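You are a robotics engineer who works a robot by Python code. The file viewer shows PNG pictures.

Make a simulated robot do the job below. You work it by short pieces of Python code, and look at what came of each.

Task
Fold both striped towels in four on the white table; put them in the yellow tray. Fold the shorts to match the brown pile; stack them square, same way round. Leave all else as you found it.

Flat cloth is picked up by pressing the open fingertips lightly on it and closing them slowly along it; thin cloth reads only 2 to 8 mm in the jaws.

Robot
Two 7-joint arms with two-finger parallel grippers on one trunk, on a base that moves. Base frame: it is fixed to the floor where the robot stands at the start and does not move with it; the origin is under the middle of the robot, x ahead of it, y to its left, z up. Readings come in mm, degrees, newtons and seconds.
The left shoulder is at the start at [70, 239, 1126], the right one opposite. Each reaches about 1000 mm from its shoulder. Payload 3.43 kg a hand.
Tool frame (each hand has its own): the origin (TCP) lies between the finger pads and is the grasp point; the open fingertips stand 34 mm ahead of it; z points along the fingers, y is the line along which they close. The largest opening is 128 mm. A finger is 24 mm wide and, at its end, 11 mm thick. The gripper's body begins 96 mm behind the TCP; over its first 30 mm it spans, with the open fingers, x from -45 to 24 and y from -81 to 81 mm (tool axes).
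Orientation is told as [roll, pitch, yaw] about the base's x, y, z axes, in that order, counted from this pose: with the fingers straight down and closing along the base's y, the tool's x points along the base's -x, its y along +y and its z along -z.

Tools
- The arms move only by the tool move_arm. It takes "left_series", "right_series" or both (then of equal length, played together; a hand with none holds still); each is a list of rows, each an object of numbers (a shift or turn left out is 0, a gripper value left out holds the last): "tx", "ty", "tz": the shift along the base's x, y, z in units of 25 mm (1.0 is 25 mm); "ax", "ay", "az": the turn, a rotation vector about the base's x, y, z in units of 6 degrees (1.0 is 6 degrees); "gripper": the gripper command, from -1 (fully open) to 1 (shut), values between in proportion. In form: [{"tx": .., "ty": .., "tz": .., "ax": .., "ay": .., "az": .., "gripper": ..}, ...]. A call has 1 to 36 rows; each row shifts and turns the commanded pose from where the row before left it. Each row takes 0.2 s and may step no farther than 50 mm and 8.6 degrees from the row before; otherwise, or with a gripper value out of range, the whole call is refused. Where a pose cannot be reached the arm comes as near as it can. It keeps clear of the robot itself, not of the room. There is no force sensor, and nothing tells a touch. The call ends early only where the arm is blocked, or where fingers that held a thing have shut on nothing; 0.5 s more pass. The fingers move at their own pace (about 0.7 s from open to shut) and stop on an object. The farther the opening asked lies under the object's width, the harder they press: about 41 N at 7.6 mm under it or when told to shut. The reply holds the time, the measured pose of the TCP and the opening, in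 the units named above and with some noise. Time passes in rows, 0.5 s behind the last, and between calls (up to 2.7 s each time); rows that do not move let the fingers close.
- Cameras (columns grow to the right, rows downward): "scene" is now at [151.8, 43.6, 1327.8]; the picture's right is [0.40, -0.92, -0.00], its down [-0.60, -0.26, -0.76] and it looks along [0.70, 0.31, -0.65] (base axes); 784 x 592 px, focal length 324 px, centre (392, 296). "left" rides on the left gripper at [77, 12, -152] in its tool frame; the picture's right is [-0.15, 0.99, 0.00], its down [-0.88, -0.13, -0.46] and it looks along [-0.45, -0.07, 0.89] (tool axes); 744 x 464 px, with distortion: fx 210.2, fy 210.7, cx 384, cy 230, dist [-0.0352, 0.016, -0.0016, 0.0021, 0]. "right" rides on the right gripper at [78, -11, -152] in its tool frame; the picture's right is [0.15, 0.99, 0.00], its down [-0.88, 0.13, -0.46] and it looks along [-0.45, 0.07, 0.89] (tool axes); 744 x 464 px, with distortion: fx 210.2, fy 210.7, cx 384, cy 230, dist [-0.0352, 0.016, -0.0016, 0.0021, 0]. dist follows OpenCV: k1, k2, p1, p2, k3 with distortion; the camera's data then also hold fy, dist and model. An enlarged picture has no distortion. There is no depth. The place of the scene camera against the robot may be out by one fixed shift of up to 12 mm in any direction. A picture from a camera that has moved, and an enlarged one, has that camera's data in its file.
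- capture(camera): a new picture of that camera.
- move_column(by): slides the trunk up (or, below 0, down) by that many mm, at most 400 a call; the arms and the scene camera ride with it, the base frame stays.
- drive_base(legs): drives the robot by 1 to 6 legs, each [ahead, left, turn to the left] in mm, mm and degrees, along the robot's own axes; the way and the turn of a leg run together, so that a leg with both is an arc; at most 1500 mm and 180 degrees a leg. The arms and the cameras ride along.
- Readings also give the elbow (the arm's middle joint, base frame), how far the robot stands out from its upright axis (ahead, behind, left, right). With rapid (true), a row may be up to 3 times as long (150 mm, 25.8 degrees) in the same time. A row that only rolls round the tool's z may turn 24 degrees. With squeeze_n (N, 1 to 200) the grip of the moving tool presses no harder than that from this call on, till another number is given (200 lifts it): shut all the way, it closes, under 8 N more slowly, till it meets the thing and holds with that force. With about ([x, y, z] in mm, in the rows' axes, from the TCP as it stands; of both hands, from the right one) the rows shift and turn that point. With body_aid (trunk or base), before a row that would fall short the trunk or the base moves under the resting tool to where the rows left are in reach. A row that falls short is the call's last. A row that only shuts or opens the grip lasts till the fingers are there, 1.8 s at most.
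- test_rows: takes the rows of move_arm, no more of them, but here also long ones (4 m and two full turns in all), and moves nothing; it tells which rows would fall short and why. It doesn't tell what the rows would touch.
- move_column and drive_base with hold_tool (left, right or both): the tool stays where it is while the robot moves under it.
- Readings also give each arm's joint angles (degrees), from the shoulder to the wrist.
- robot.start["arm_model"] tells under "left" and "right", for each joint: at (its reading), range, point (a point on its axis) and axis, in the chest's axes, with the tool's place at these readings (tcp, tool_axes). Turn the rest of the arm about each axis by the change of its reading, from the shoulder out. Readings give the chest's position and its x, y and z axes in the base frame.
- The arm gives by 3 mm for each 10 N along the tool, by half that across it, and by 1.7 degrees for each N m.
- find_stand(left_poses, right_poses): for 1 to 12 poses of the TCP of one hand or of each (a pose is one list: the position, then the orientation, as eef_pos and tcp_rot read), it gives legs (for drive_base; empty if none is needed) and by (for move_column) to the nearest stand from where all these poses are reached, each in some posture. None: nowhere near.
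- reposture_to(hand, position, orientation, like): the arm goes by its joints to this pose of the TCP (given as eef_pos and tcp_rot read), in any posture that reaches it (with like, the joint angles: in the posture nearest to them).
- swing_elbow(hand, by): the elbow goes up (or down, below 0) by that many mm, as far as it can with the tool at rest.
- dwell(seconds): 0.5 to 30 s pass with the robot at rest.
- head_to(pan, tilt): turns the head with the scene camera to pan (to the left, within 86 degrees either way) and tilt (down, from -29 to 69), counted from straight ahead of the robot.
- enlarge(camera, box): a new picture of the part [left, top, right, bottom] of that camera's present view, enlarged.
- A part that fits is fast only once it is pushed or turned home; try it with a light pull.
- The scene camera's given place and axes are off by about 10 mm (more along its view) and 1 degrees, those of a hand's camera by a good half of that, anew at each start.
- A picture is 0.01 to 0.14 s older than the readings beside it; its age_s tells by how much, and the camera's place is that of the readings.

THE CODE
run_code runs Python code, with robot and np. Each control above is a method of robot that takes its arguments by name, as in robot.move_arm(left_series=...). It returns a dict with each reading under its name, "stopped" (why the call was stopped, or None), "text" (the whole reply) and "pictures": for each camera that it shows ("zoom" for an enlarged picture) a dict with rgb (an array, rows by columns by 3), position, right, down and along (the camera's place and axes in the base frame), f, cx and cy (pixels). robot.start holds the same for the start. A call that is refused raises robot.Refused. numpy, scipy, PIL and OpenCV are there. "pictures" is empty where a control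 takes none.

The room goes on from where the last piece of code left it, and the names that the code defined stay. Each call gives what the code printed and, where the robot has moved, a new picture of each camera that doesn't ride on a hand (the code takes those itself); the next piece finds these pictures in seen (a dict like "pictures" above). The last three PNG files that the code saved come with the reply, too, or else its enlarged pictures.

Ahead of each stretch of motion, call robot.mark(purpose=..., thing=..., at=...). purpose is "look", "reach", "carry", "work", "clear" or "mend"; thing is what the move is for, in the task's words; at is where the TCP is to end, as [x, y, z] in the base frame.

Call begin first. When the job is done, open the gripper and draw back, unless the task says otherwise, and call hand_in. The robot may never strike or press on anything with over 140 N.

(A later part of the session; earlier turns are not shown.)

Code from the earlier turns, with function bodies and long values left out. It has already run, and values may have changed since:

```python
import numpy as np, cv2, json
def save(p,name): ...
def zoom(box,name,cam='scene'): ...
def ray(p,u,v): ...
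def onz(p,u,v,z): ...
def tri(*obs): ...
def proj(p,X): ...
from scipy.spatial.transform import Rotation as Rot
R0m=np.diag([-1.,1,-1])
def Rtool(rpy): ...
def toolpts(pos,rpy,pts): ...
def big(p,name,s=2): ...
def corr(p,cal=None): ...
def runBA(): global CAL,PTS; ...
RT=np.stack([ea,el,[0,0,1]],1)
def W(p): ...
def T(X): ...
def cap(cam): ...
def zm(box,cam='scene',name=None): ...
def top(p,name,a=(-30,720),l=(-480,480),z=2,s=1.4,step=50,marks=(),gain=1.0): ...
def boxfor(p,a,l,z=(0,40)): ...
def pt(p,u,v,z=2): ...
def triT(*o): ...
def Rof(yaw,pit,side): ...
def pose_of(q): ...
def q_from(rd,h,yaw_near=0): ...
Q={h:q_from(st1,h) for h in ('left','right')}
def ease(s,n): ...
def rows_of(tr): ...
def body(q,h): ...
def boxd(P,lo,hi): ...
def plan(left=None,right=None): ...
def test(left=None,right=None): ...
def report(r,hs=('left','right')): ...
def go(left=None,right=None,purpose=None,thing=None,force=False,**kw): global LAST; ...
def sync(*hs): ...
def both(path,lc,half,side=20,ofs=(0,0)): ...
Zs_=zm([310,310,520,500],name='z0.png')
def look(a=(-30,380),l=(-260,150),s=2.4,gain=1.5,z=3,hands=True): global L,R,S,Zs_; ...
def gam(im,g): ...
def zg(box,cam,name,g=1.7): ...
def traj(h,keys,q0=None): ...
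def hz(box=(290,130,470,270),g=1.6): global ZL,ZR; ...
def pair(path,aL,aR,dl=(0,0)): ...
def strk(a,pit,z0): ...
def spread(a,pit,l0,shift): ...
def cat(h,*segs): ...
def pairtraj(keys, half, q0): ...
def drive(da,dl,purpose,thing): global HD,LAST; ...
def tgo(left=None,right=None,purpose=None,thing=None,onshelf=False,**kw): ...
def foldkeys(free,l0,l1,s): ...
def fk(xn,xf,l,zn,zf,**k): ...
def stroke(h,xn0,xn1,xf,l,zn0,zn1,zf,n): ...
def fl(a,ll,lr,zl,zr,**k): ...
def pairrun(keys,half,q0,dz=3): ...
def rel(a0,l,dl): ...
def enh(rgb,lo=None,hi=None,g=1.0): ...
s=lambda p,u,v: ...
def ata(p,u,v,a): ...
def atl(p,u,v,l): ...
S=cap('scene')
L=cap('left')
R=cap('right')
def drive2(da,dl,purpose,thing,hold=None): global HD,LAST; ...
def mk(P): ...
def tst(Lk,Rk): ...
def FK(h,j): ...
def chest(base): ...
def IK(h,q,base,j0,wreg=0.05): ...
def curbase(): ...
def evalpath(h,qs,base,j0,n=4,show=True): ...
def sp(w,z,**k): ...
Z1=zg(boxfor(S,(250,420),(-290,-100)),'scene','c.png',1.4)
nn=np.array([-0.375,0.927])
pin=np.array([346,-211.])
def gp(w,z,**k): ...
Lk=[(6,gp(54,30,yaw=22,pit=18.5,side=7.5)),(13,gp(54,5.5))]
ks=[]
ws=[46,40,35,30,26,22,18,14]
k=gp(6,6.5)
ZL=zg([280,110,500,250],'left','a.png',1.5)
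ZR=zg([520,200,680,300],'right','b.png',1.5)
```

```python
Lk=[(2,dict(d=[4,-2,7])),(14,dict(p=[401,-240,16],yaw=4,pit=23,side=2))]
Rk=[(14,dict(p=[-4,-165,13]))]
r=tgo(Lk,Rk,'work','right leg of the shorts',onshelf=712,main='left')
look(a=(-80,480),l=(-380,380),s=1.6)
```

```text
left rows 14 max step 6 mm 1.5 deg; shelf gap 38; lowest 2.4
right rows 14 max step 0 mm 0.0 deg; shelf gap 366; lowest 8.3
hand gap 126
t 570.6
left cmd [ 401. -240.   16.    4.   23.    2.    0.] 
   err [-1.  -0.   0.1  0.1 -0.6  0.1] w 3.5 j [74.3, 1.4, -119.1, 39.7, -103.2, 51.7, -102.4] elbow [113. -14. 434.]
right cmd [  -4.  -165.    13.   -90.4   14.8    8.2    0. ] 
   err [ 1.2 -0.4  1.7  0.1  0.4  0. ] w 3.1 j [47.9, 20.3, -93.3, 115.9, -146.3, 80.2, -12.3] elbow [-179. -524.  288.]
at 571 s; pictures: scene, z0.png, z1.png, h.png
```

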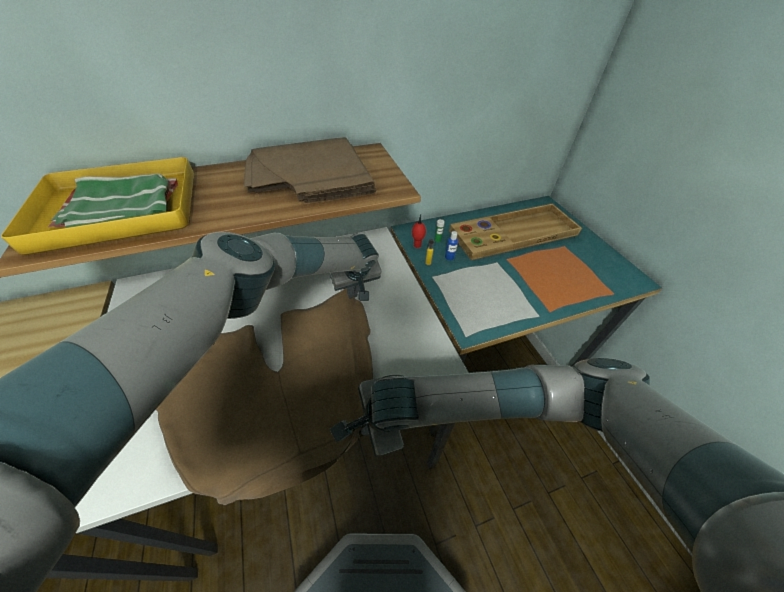

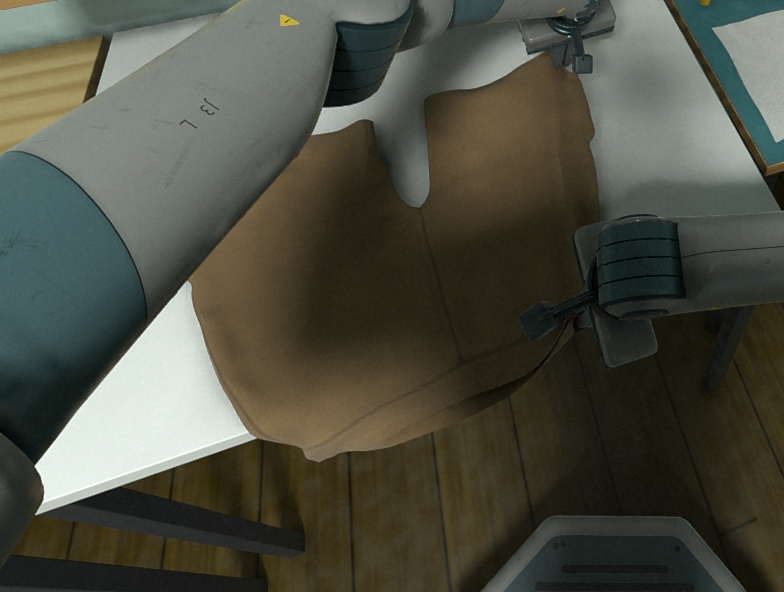

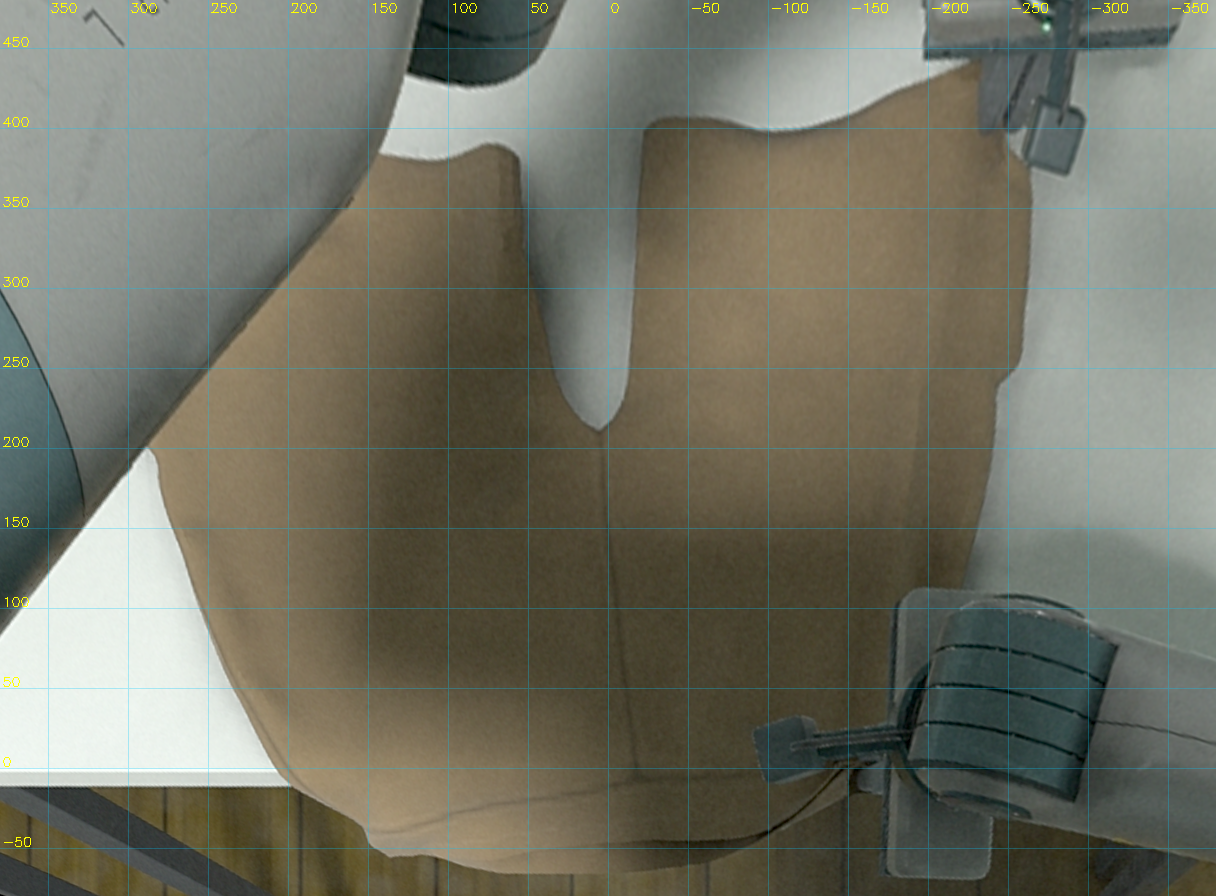

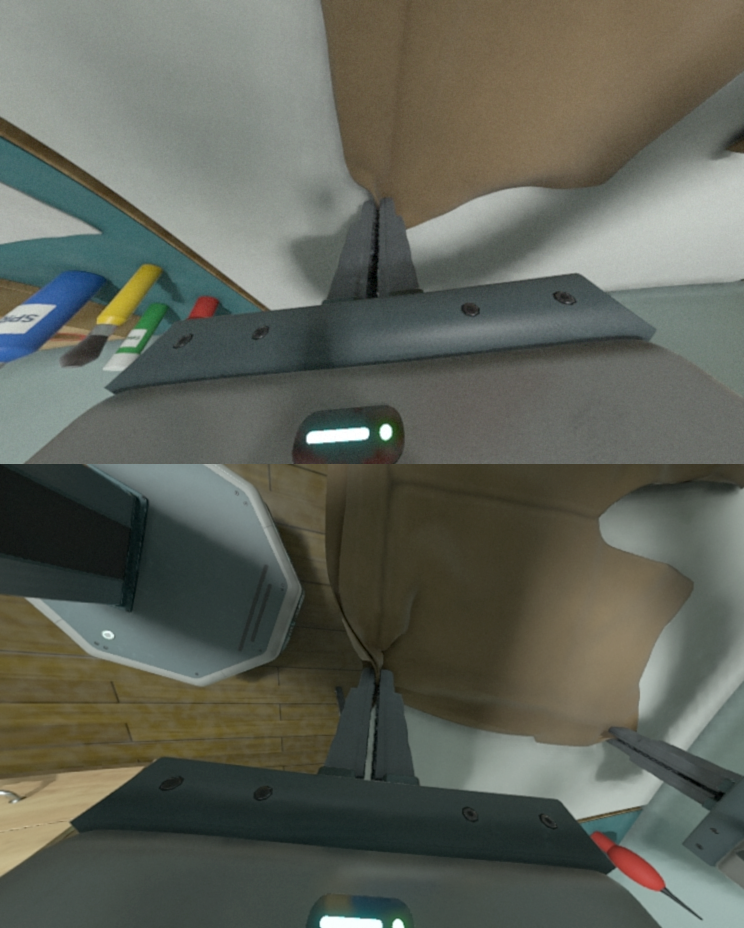

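```python
Lk=[(6,dict(p=[394,-212,88],pit=27)),(16,dict(p=[386,-92,152],pit=30,side=-3,yaw=4))]
Rk=[(6,dict(p=[-6,-154,50])),(16,dict(p=[-11,-112,86],yaw=-15,pit=30,side=3))]
tl,tr_=traj('left',Lk),traj('right',Rk); print(np.linalg.norm(tl[:,:3]-tr_[:,:3],axis=1).round())
r=tgo(Lk,Rk,'work','fold the shorts lengthwise',onshelf=712,main='left')
look(a=(-80,480),l=(-380,380),s=1.6)
```

```text
[412. 411. 410. 409. 408. 407. 406. 405. 404. 404. 403. 403. 402. 402.
 402. 402. 403.]
left rows 16 max step 17 mm 0.8 deg; shelf gap 24; lowest 11.2
right rows 16 max step 7 mm 5.5 deg; shelf gap 359; lowest 8.5
hand gap 153
t 575.3
left cmd [386. -92. 152.   4.  30.  -3.   0.] 
   err [0.9 1.4 0.1 0.  0.1 0.3] w 3.5 j [92.4, 31.2, -122.5, 91.6, -124.9, 55.4, -76.5] elbow [161. 199. 564.]
right cmd [ -11. -112.   86.  -15.   30.    3.    0.] 
   err [-0.4 -0.2 -0.1 -0.  -0.1  0.1] w 3.1 j [67.4, 4.3, -117.6, 126.3, -154.9, 90.4, -52.6] elbow [ -61. -445.  386.]
at 575 s; pictures: scene, z0.png, z1.png, h.png
```

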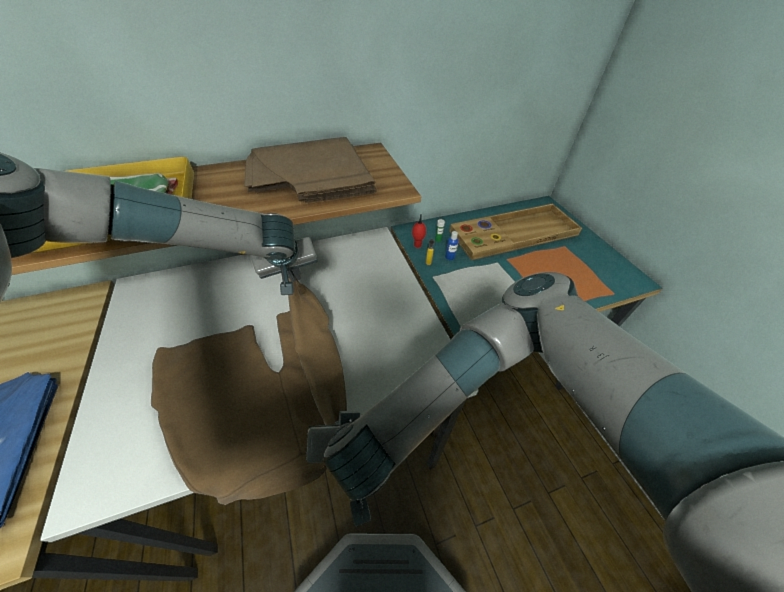

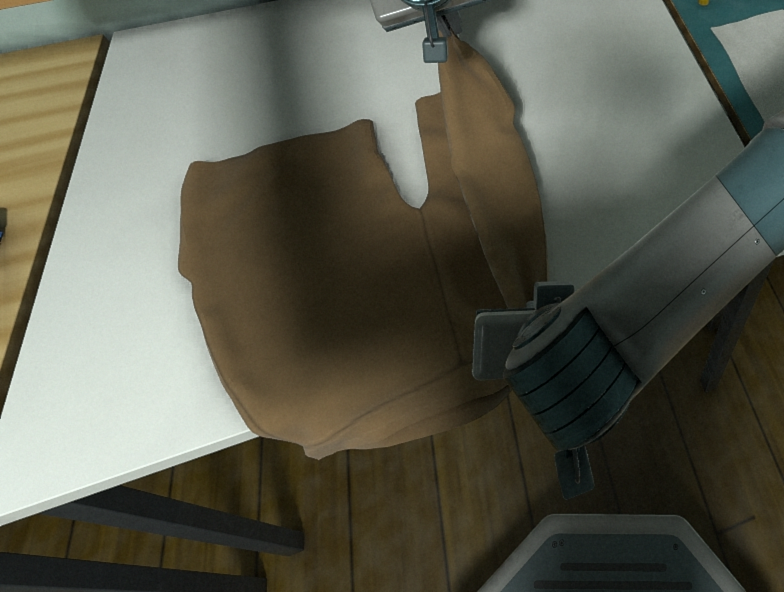

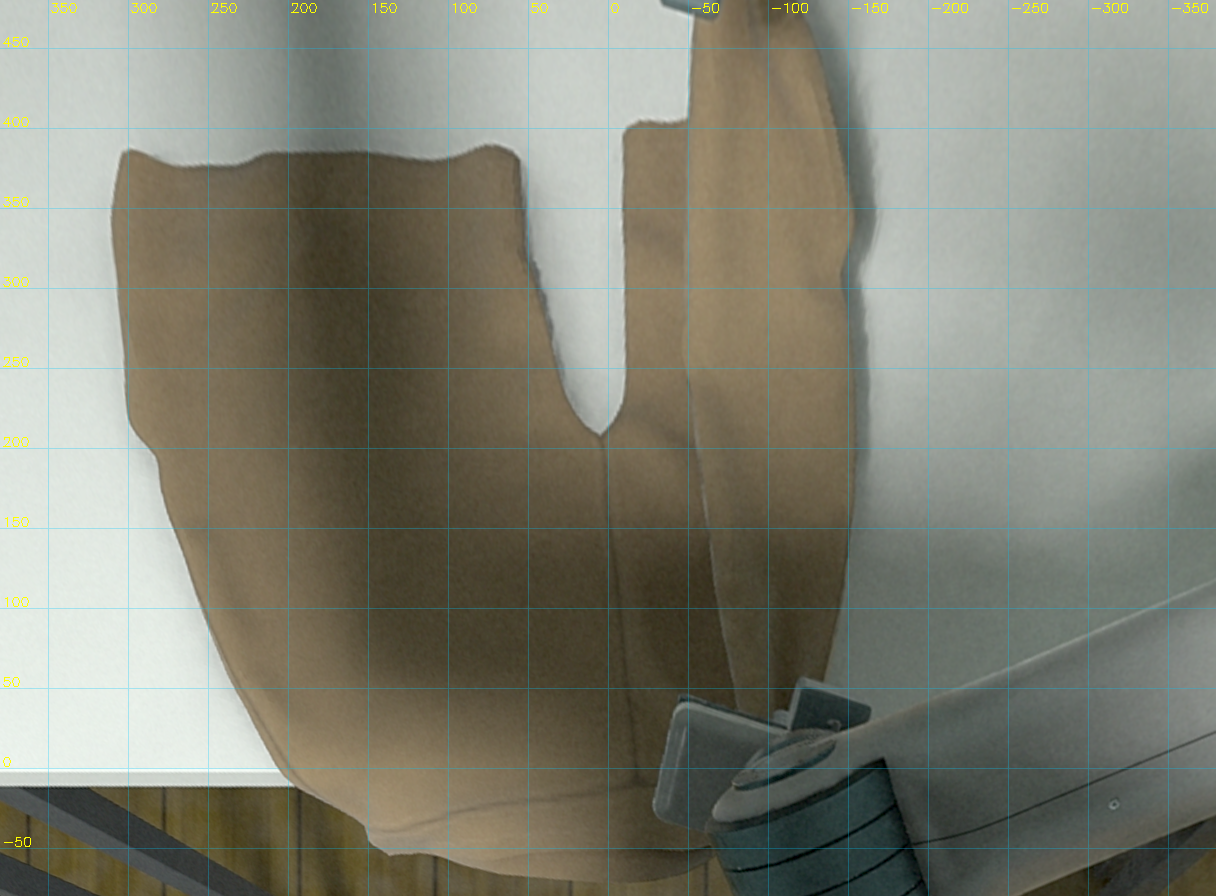

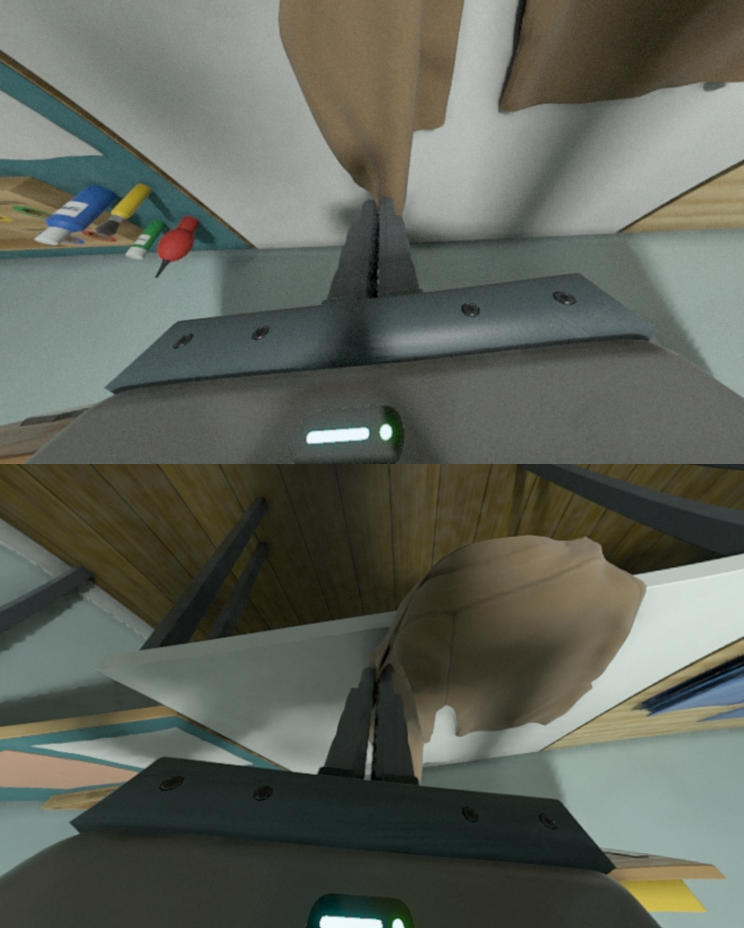

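```python
ZR=zg([520,50,680,150],'right','a.png',1.6)
Z1=zg(boxfor(S,(-90,40),(60,240),z=(-40,10)),'scene','b.png',1.6)
ZL=zg([480,0,744,160],'left','c.png',1.6)
S_mid,R_mid,L_mid=S,R,L
```

```text
at 575 s; pictures: a.png, b.png, c.png
```

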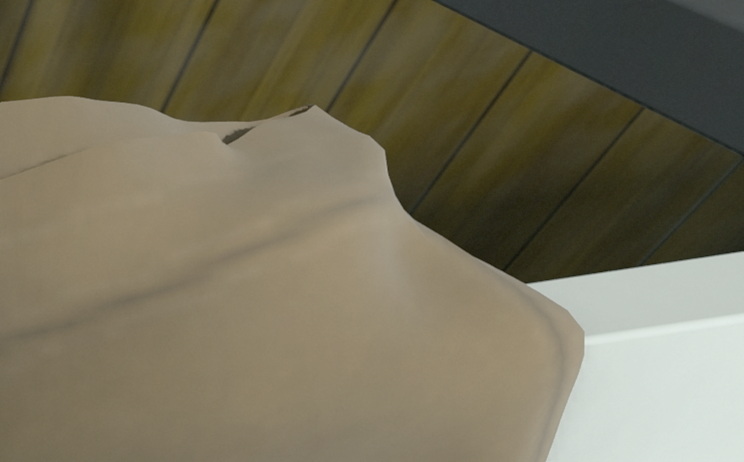

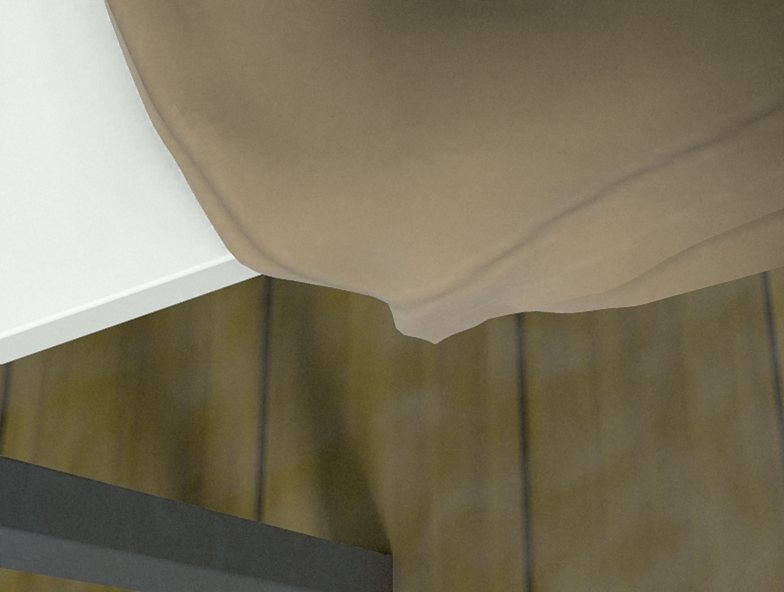

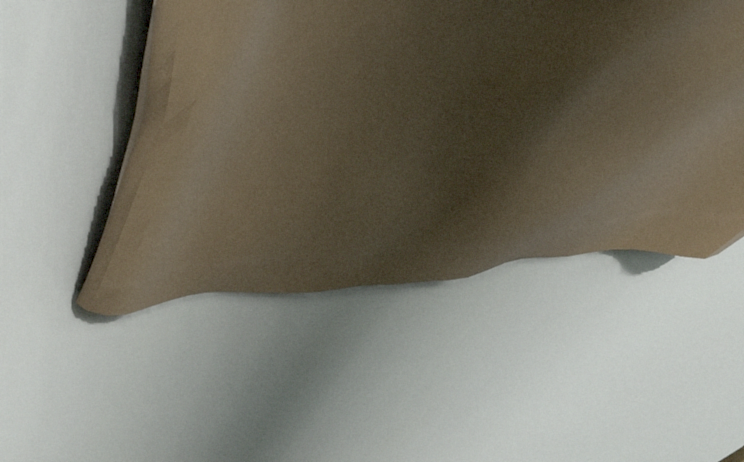

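```python
print('band corner',triT((ZR,315,105),(Z1,436,344)),triT((ZR,382,148),(Z1,397,329)),'line end',triT((ZR,400,205),(Z1,390,303)),'edge',triT((ZR,584,335),(Z1,235,256)))
print('hem corner',triT((ZL,708,258),(Zs_,192,162)))
r=drive(-14,200,'work','fold the shorts lengthwise')
look(a=(-80,480),l=(-200,400),s=1.8)
```

```text
band corner (array([-35. , 160.3, -68.3]), [0.6, 0.6]) (array([-30.9, 167.8, -48.9]), [1.0, 1.0]) line end (array([-26.3, 163.7, -30.3]), [0.6, 0.6]) edge (array([ -2.7, 206. ,   1.3]), [1.5, 1.5])
hem corner (array([376.9, 295.8,  14.4]), [0.0, 0.0])
None base [-427.  139. -760.] -7.2 {'left': array([371.1, 108.5, 152. ,   4.2,  29.9,  -3.1,   0. ]), 'right': array([-26.5,  87.3,  86.2, -15.1,  29.9,   3. ,   0. ])} 3.5 3.1
at 578 s; pictures: scene, z0.png, z1.png, h.png
```

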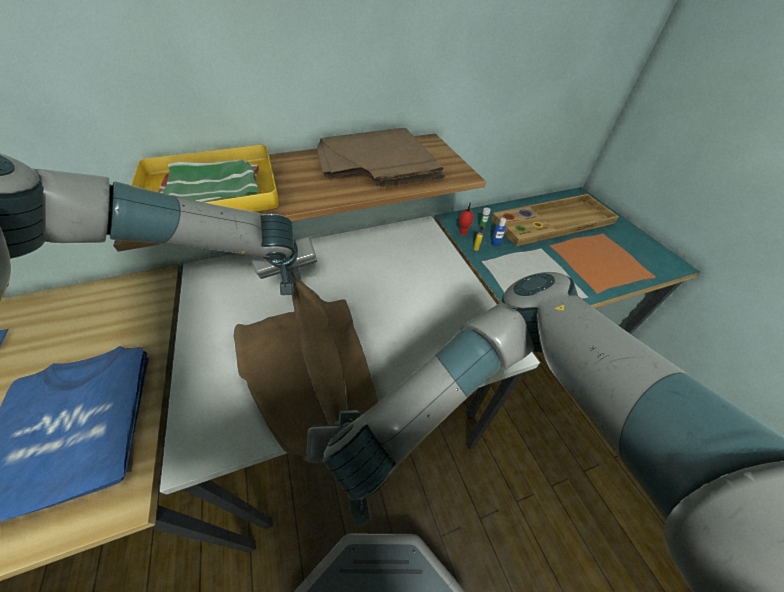

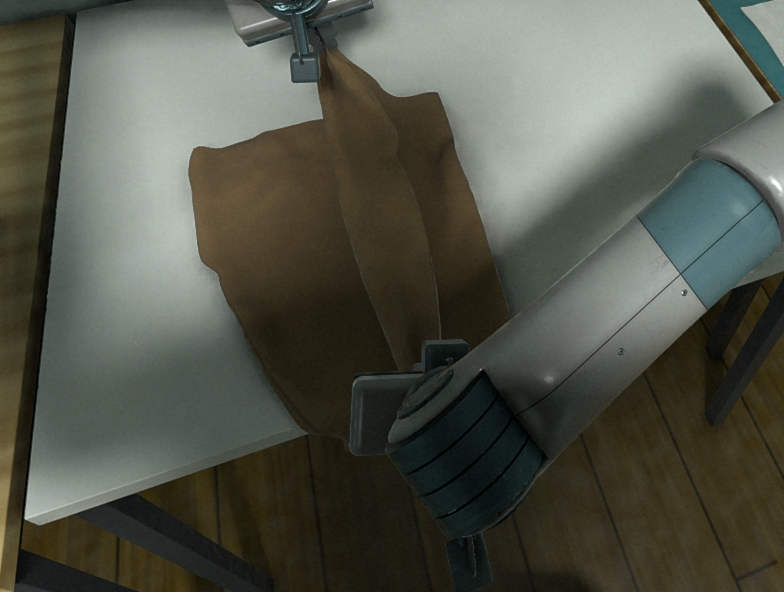

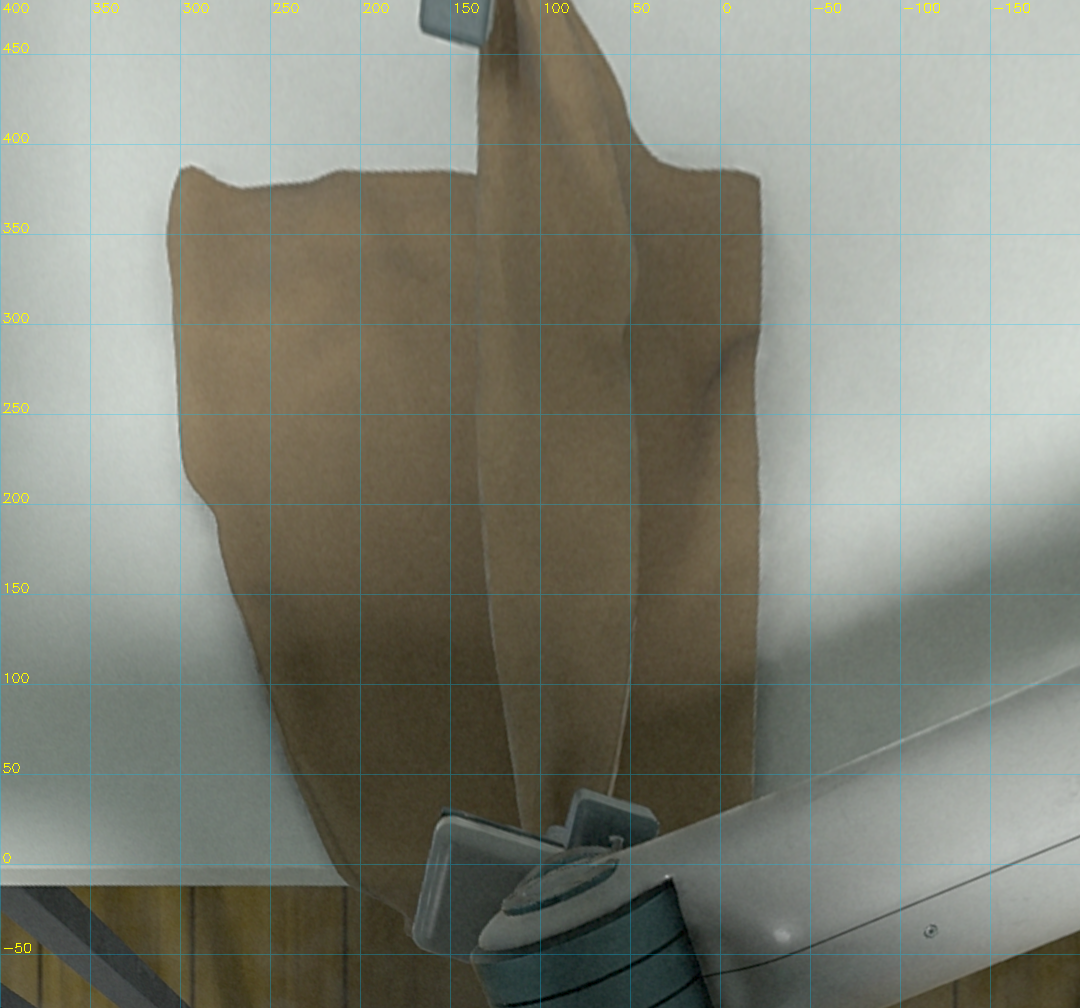

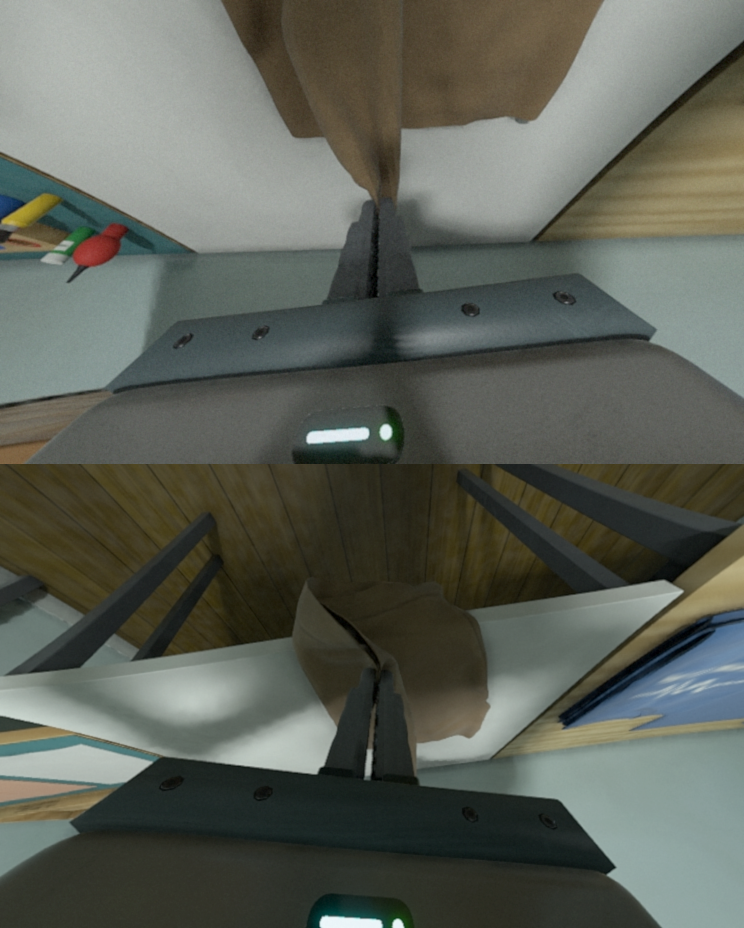

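```python
Lk=[(8,dict(p=[364,205,112],side=-28,pit=26,yaw=8)),(18,dict(p=[356,266,24],side=-45,pit=18,yaw=12))]
Rk=[(8,dict(p=[-28,122,62],yaw=30,pit=30)),(18,dict(p=[-29,141,14],yaw=76,pit=26,side=0))]
tl,tr_=traj('left',Lk),traj('right',Rk); print(np.linalg.norm(tl[:,:3]-tr_[:,:3],axis=1).round())
tst(Lk,Rk)
```

```text
[404. 403. 403. 403. 403. 403. 403. 404. 404. 404. 404. 404. 404. 405.
 405. 405. 405. 405. 405.]
left rows 18 max step 17 mm 3.8 deg; shelf gap 38; lowest 14.4
right rows 18 max step 6 mm 6.1 deg; shelf gap 406; lowest 8.0
hand gap 203
True every row is in reach
at 578 s; pictures: scene
```

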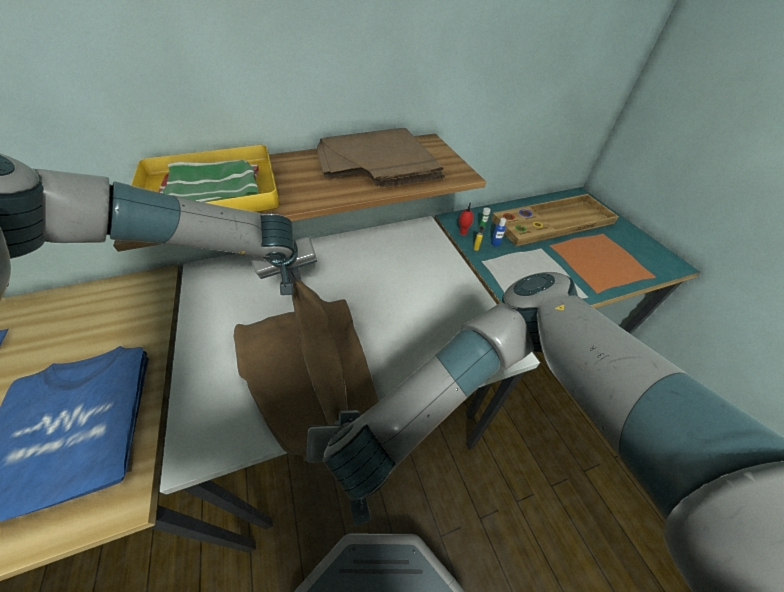

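```python
def ypS(R,yaw_near=0):
    Rt=RT.T@R; zt=Rt[:,2]; ax=np.cross([0,0,-1],zt); n=np.linalg.norm(ax); rv=ax/n*np.arctan2(n,-zt[2]) if n>1e-9 else np.zeros(3)
    Rz=Rot.from_rotvec(-rv).as_matrix()@Rt@R0m; yaw=np.degrees(np.arctan2(Rz[1,0],Rz[0,0])); yaw+=360*np.round((yaw_near-yaw)/360)
    return dict(yaw=float(yaw),pit=float(-np.degrees(rv[1])),side=float(np.degrees(rv[0])))
def rolled(y,p,s_,ax,deg): 
    ax=np.array(ax,float); ax/=np.linalg.norm(ax)
    return ypS(RT@Rot.from_rotvec(ax*np.radians(deg)).as_matrix()@RT.T@Rof(y,p,s_),y)
o1=rolled(4,25,1.4,[1,.07,0],-28); o2=rolled(4,20,1.4,[1,.07,0],-48); print(o1,o2)
Lk=[(8,dict(p=[364,205,112],**o1)),(18,dict(p=[356,266,24],**o2))]
r=tgo(Lk,Rk,'work','fold the shorts lengthwise',onshelf=712,main='left')
look(a=(-80,480),l=(-200,400),s=1.8)
```

```text
{'yaw': 10.342060316192974, 'pit': 27.818099757173513, 'side': -24.602746160227863} {'yaw': 13.0000227089424, 'pit': 25.649484832602134, 'side': -44.14365334664004}
left rows 18 max step 17 mm 3.3 deg; shelf gap 38; lowest 13.1
right rows 18 max step 6 mm 6.1 deg; shelf gap 406; lowest 8.0
hand gap 203
t 582.3
left cmd [356.  266.   24.   13.   25.6 -44.1   0. ] 
   err [ 0.2 -2.  -0.4  0.2  0.1  0.3] w 3.1 j [74.7, 52.4, -132.0, 74.7, -126.7, -19.1, -77.5] elbow [ 79. 555. 470.]
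right cmd [-29. 141.  14.  76.  26.   0.   0.] 
   err [ 0.3 -1.   0.1 -0.3 -0.1  0.2] w 3.1 j [69.5, -9.5, -128.1, 111.4, -147.8, 80.6, -134.4] elbow [ -48. -152.  400.]
at 583 s; pictures: scene, z0.png, z1.png, h.png
```

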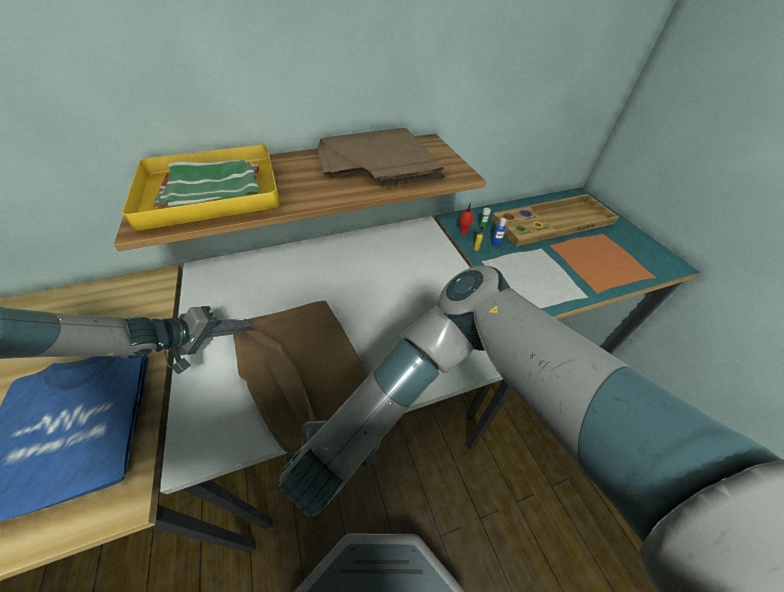

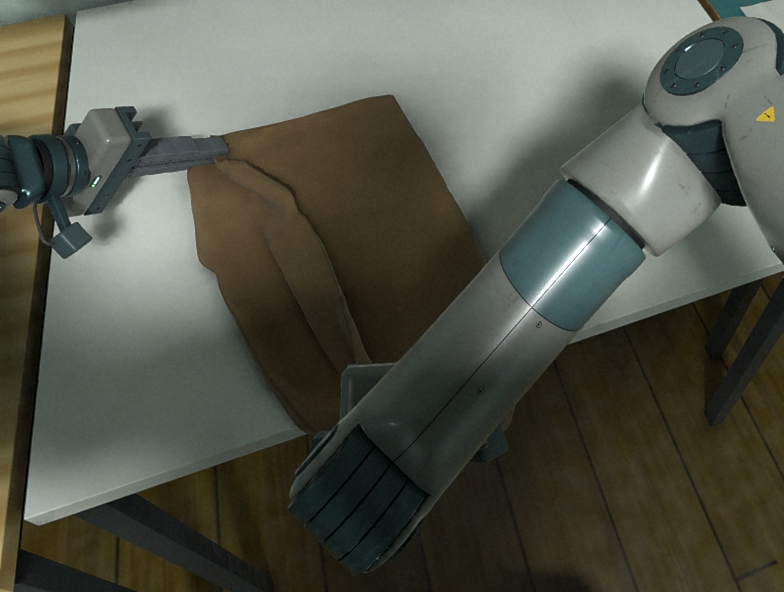

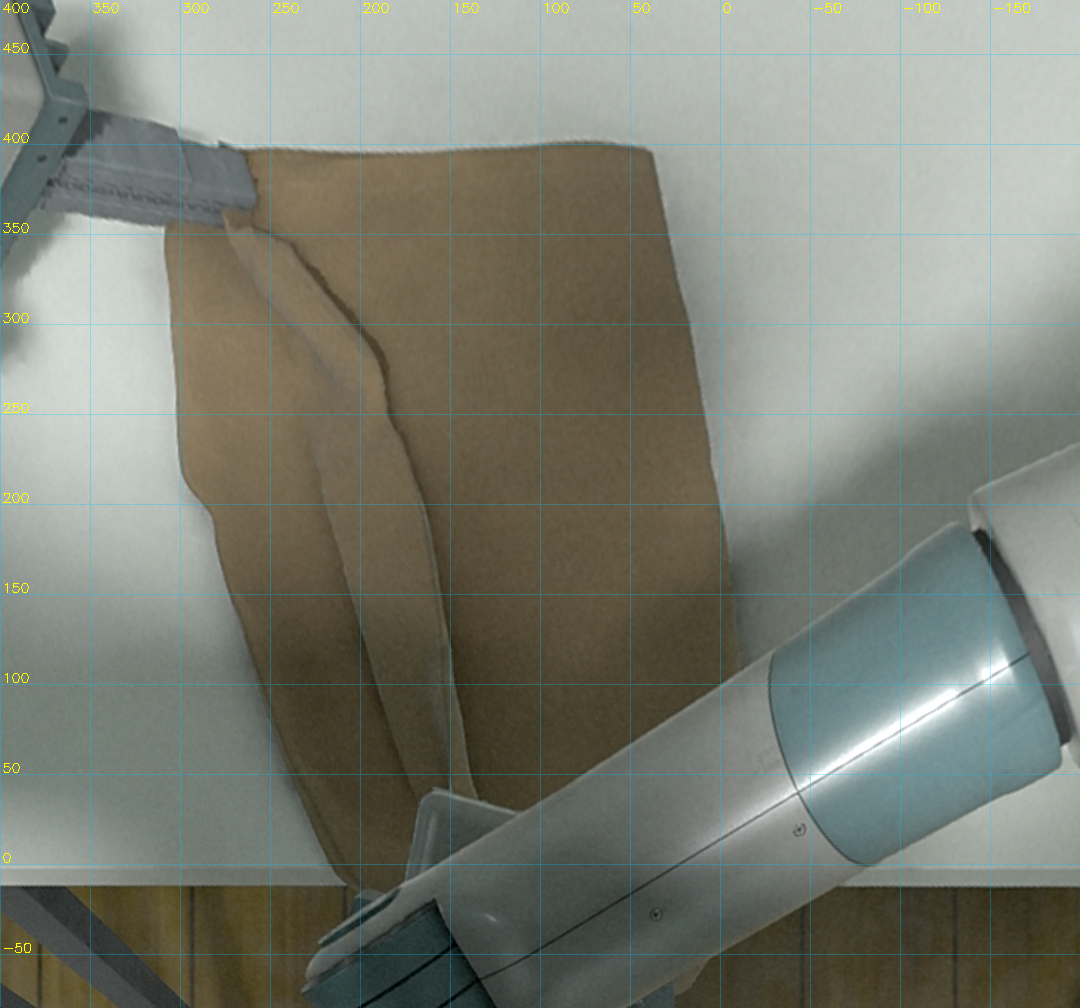

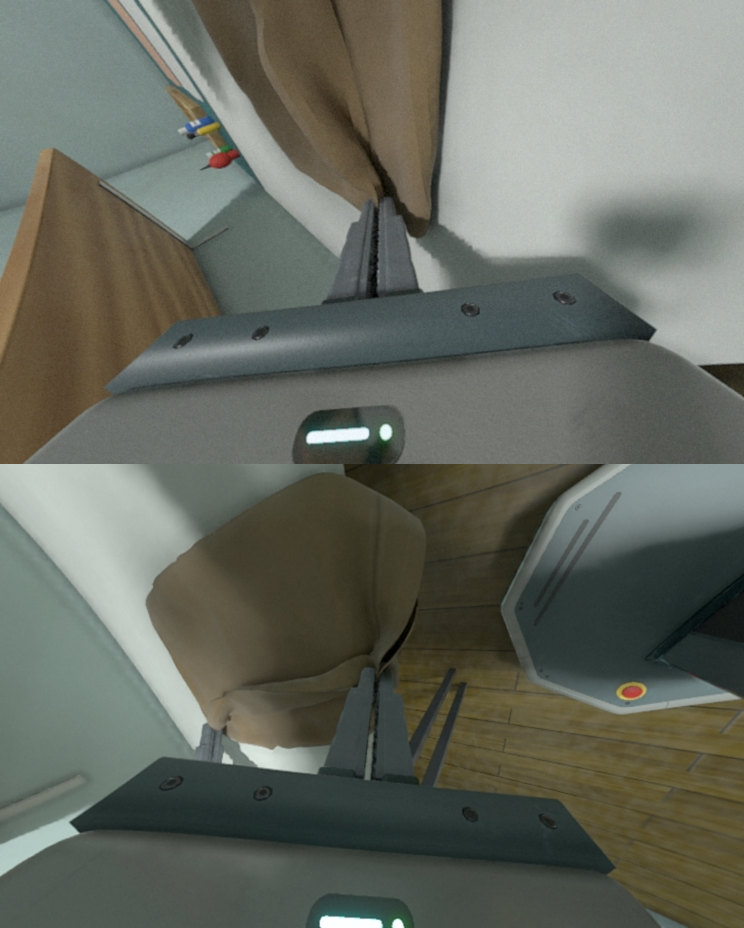

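```python
ZL=zg([200,0,520,250],'left','a.png',1.6)
ZR=zg([140,150,420,310],'right','b.png',1.8)
Z1=zg(boxfor(S,(100,420),(120,330)),'scene','c.png',1.6)
```

```text
at 583 s; pictures: a.png, b.png, c.png
```

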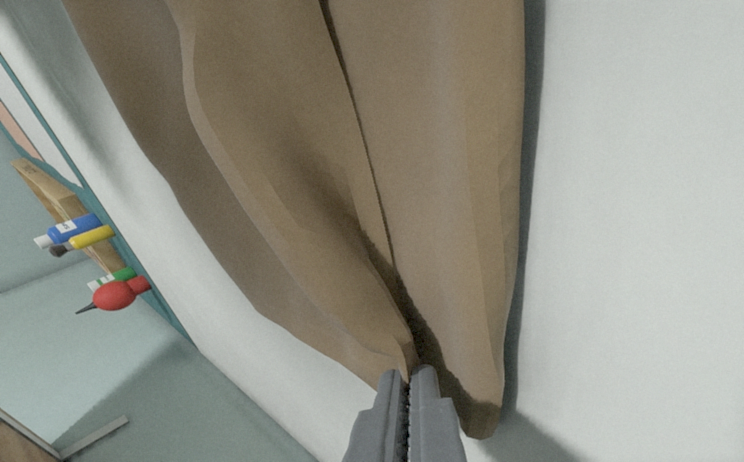

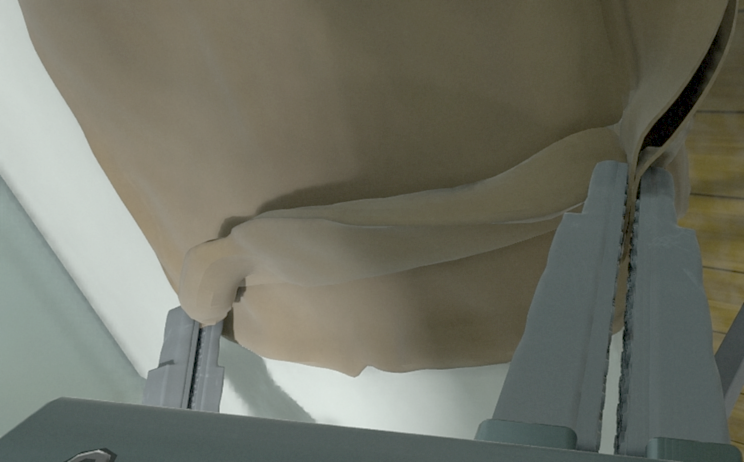

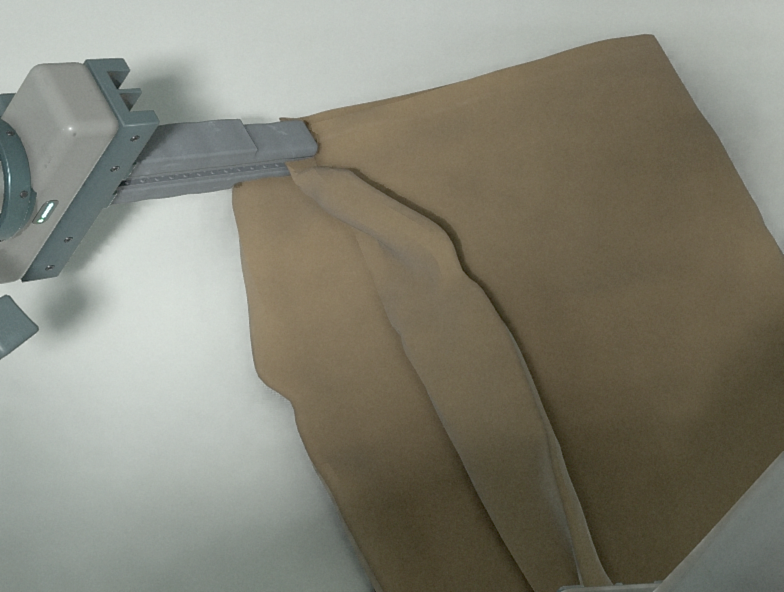

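```python
q=Q['left'].copy(); q[:3]=[352,277,20]
Rq_=RT.T@Rof(*q[3:6]); yv=Rq_[:,1]*np.sign(Rq_[2,1]); zv=Rq_[:,2]; print(yv,zv)
p1=q[:3]+yv*11; p2=p1+np.array([-2,42,14])
Lk=cat('left',[(5,dict(p=q[:3]))],[(3,dict(p=p1,w=25))],[(6,dict(p=p2)),(12,dict(p=[310,305,95],w=60)),(26,dict(p=[200,150,70],yaw=102,pit=0,side=8,w=110))])
tst(Lk,None)
```

```text
[ 0.04665785 -0.66752052  0.74312812] [ 0.39073427 -0.67246723 -0.62858138]
left rows 34 max step 21 mm 4.3 deg; shelf gap 27; lowest 8.0
hand gap 114
True left hand would fall short: row 16, 17, 18, 19, 20, 21, 22, 23 (row 16: joint 3, 5 at its end (1 is at the shoulder); short by 11.0 mm and 4.0 degrees; another posture of the arm reaches the last pose; with body_aid the robot looks for a place from which the rows are in reach)
at 583 s; pictures: scene
```

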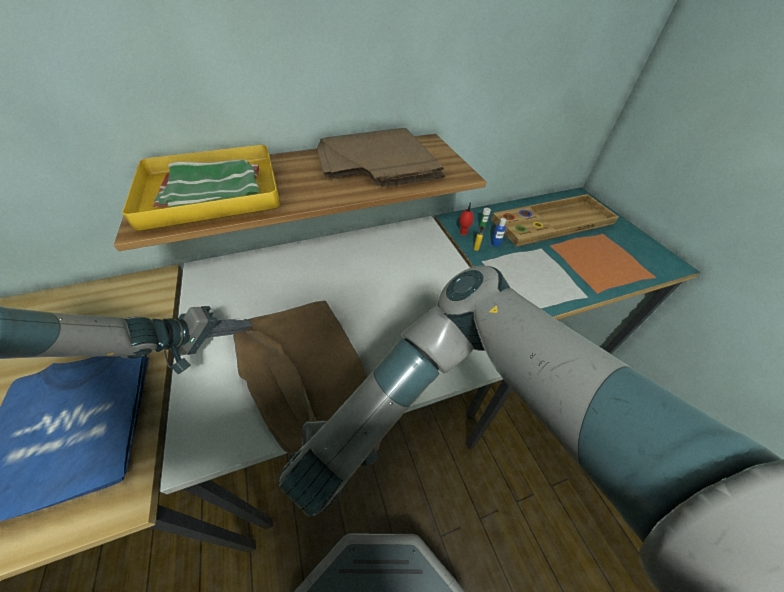

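```python
def mk(o):
    return cat('left',[(5,dict(p=q[:3]))],[(3,dict(p=p1,w=25))],[(3,dict(p=p1+(p2-p1)*.6,**{k:Q['left'][i] for k,i in (('yaw',3),('pit',4),('side',5))})),(6,dict(p=p2+[0,0,6],**o[0])),(12,dict(p=[315,300,90],w=60,**o[1])),(25,dict(p=[200,150,70],yaw=102,pit=0,side=8,w=110))])
Lk=mk([dict(yaw=15,pit=20,side=-36),dict(yaw=35,pit=10,side=-14)])
tst(Lk,None)
```

```text
left rows 33 max step 21 mm 6.3 deg; shelf gap 24; lowest 8.0
hand gap 114
True left hand would fall short: row 16, 17, 18, 19, 20, 21, 22, 23 (row 16: joint 3, 5 at its end (1 is at the shoulder); short by 11.0 mm and 5.0 degrees; another posture of the arm reaches the last pose; with body_aid the robot looks for a place from which the rows are in reach)
at 583 s; pictures: scene
```

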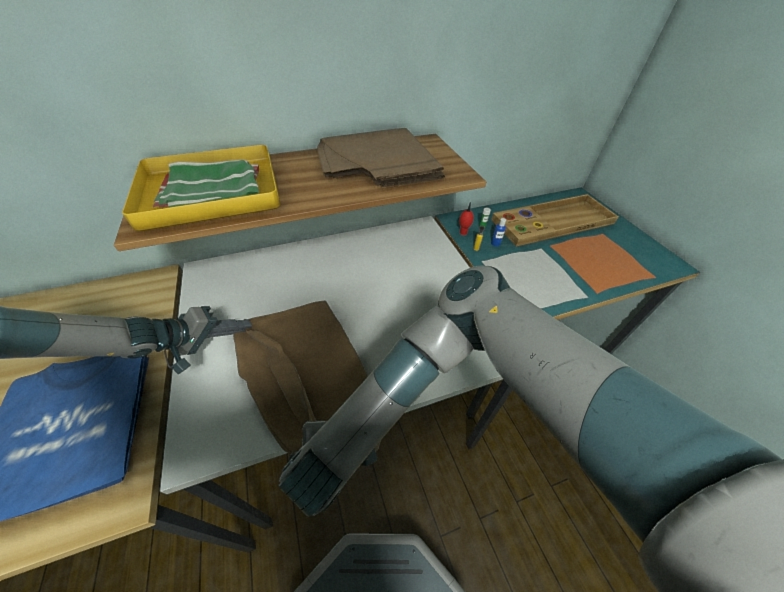

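```python
for pp in (29,33,37):
    Lk=mk([dict(yaw=14,pit=pp-1,side=-36),dict(yaw=25,pit=pp,side=-8)])
    tst(Lk,None)
```

```text
left rows 33 max step 20 mm 9.1 deg; shelf gap 80; lowest 8.0
hand gap 114
False every row is in reach
left rows 33 max step 20 mm 9.3 deg; shelf gap 91; lowest 8.0
hand gap 112
False every row is in reach
left rows 33 max step 20 mm 9.5 deg; shelf gap 91; lowest 8.0
hand gap 100
False every row is in reach
at 583 s; pictures: scene
```

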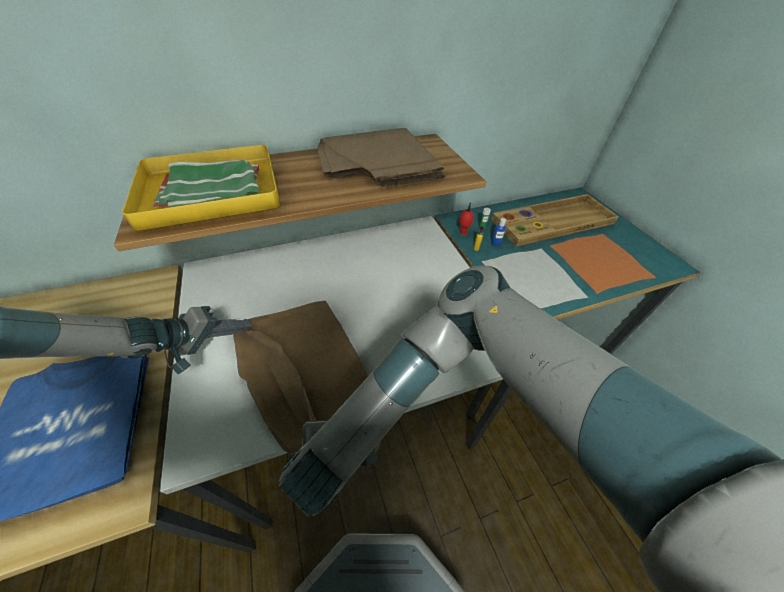

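```python
Lk=cat('left',[(5,dict(p=q[:3]))],[(3,dict(p=p1,w=25))],[(3,dict(p=p1+(p2-p1)*.6,**{k:Q['left'][i] for k,i in (('yaw',3),('pit',4),('side',5))})),(6,dict(p=p2+[0,0,6],yaw=15,pit=29,side=-36)),(12,dict(p=[320,298,85],w=60,yaw=32,pit=30,side=-10)),(28,dict(p=[200,150,70],yaw=102,pit=0,side=8,w=110))])
r=tgo(Lk,None,'clear','hem corner of the shorts',onshelf=712,main='left')
look(a=(-80,480),l=(-200,400),s=1.8)
```

```text
left rows 36 max step 16 mm 6.1 deg; shelf gap 78; lowest 8.0
hand gap 114
t 590.3
left cmd [200. 150.  70. 102.   0.   8. 110.] 
   err [-0.3 -1.1 -0.3 -0.1 -0.2  0. ] w 109.5 j [65.0, 34.9, -87.4, 93.9, -112.8, 87.8, 2.3] elbow [111. 431. 410.]
at 590 s; pictures: scene, z0.png, z1.png, h.png
```

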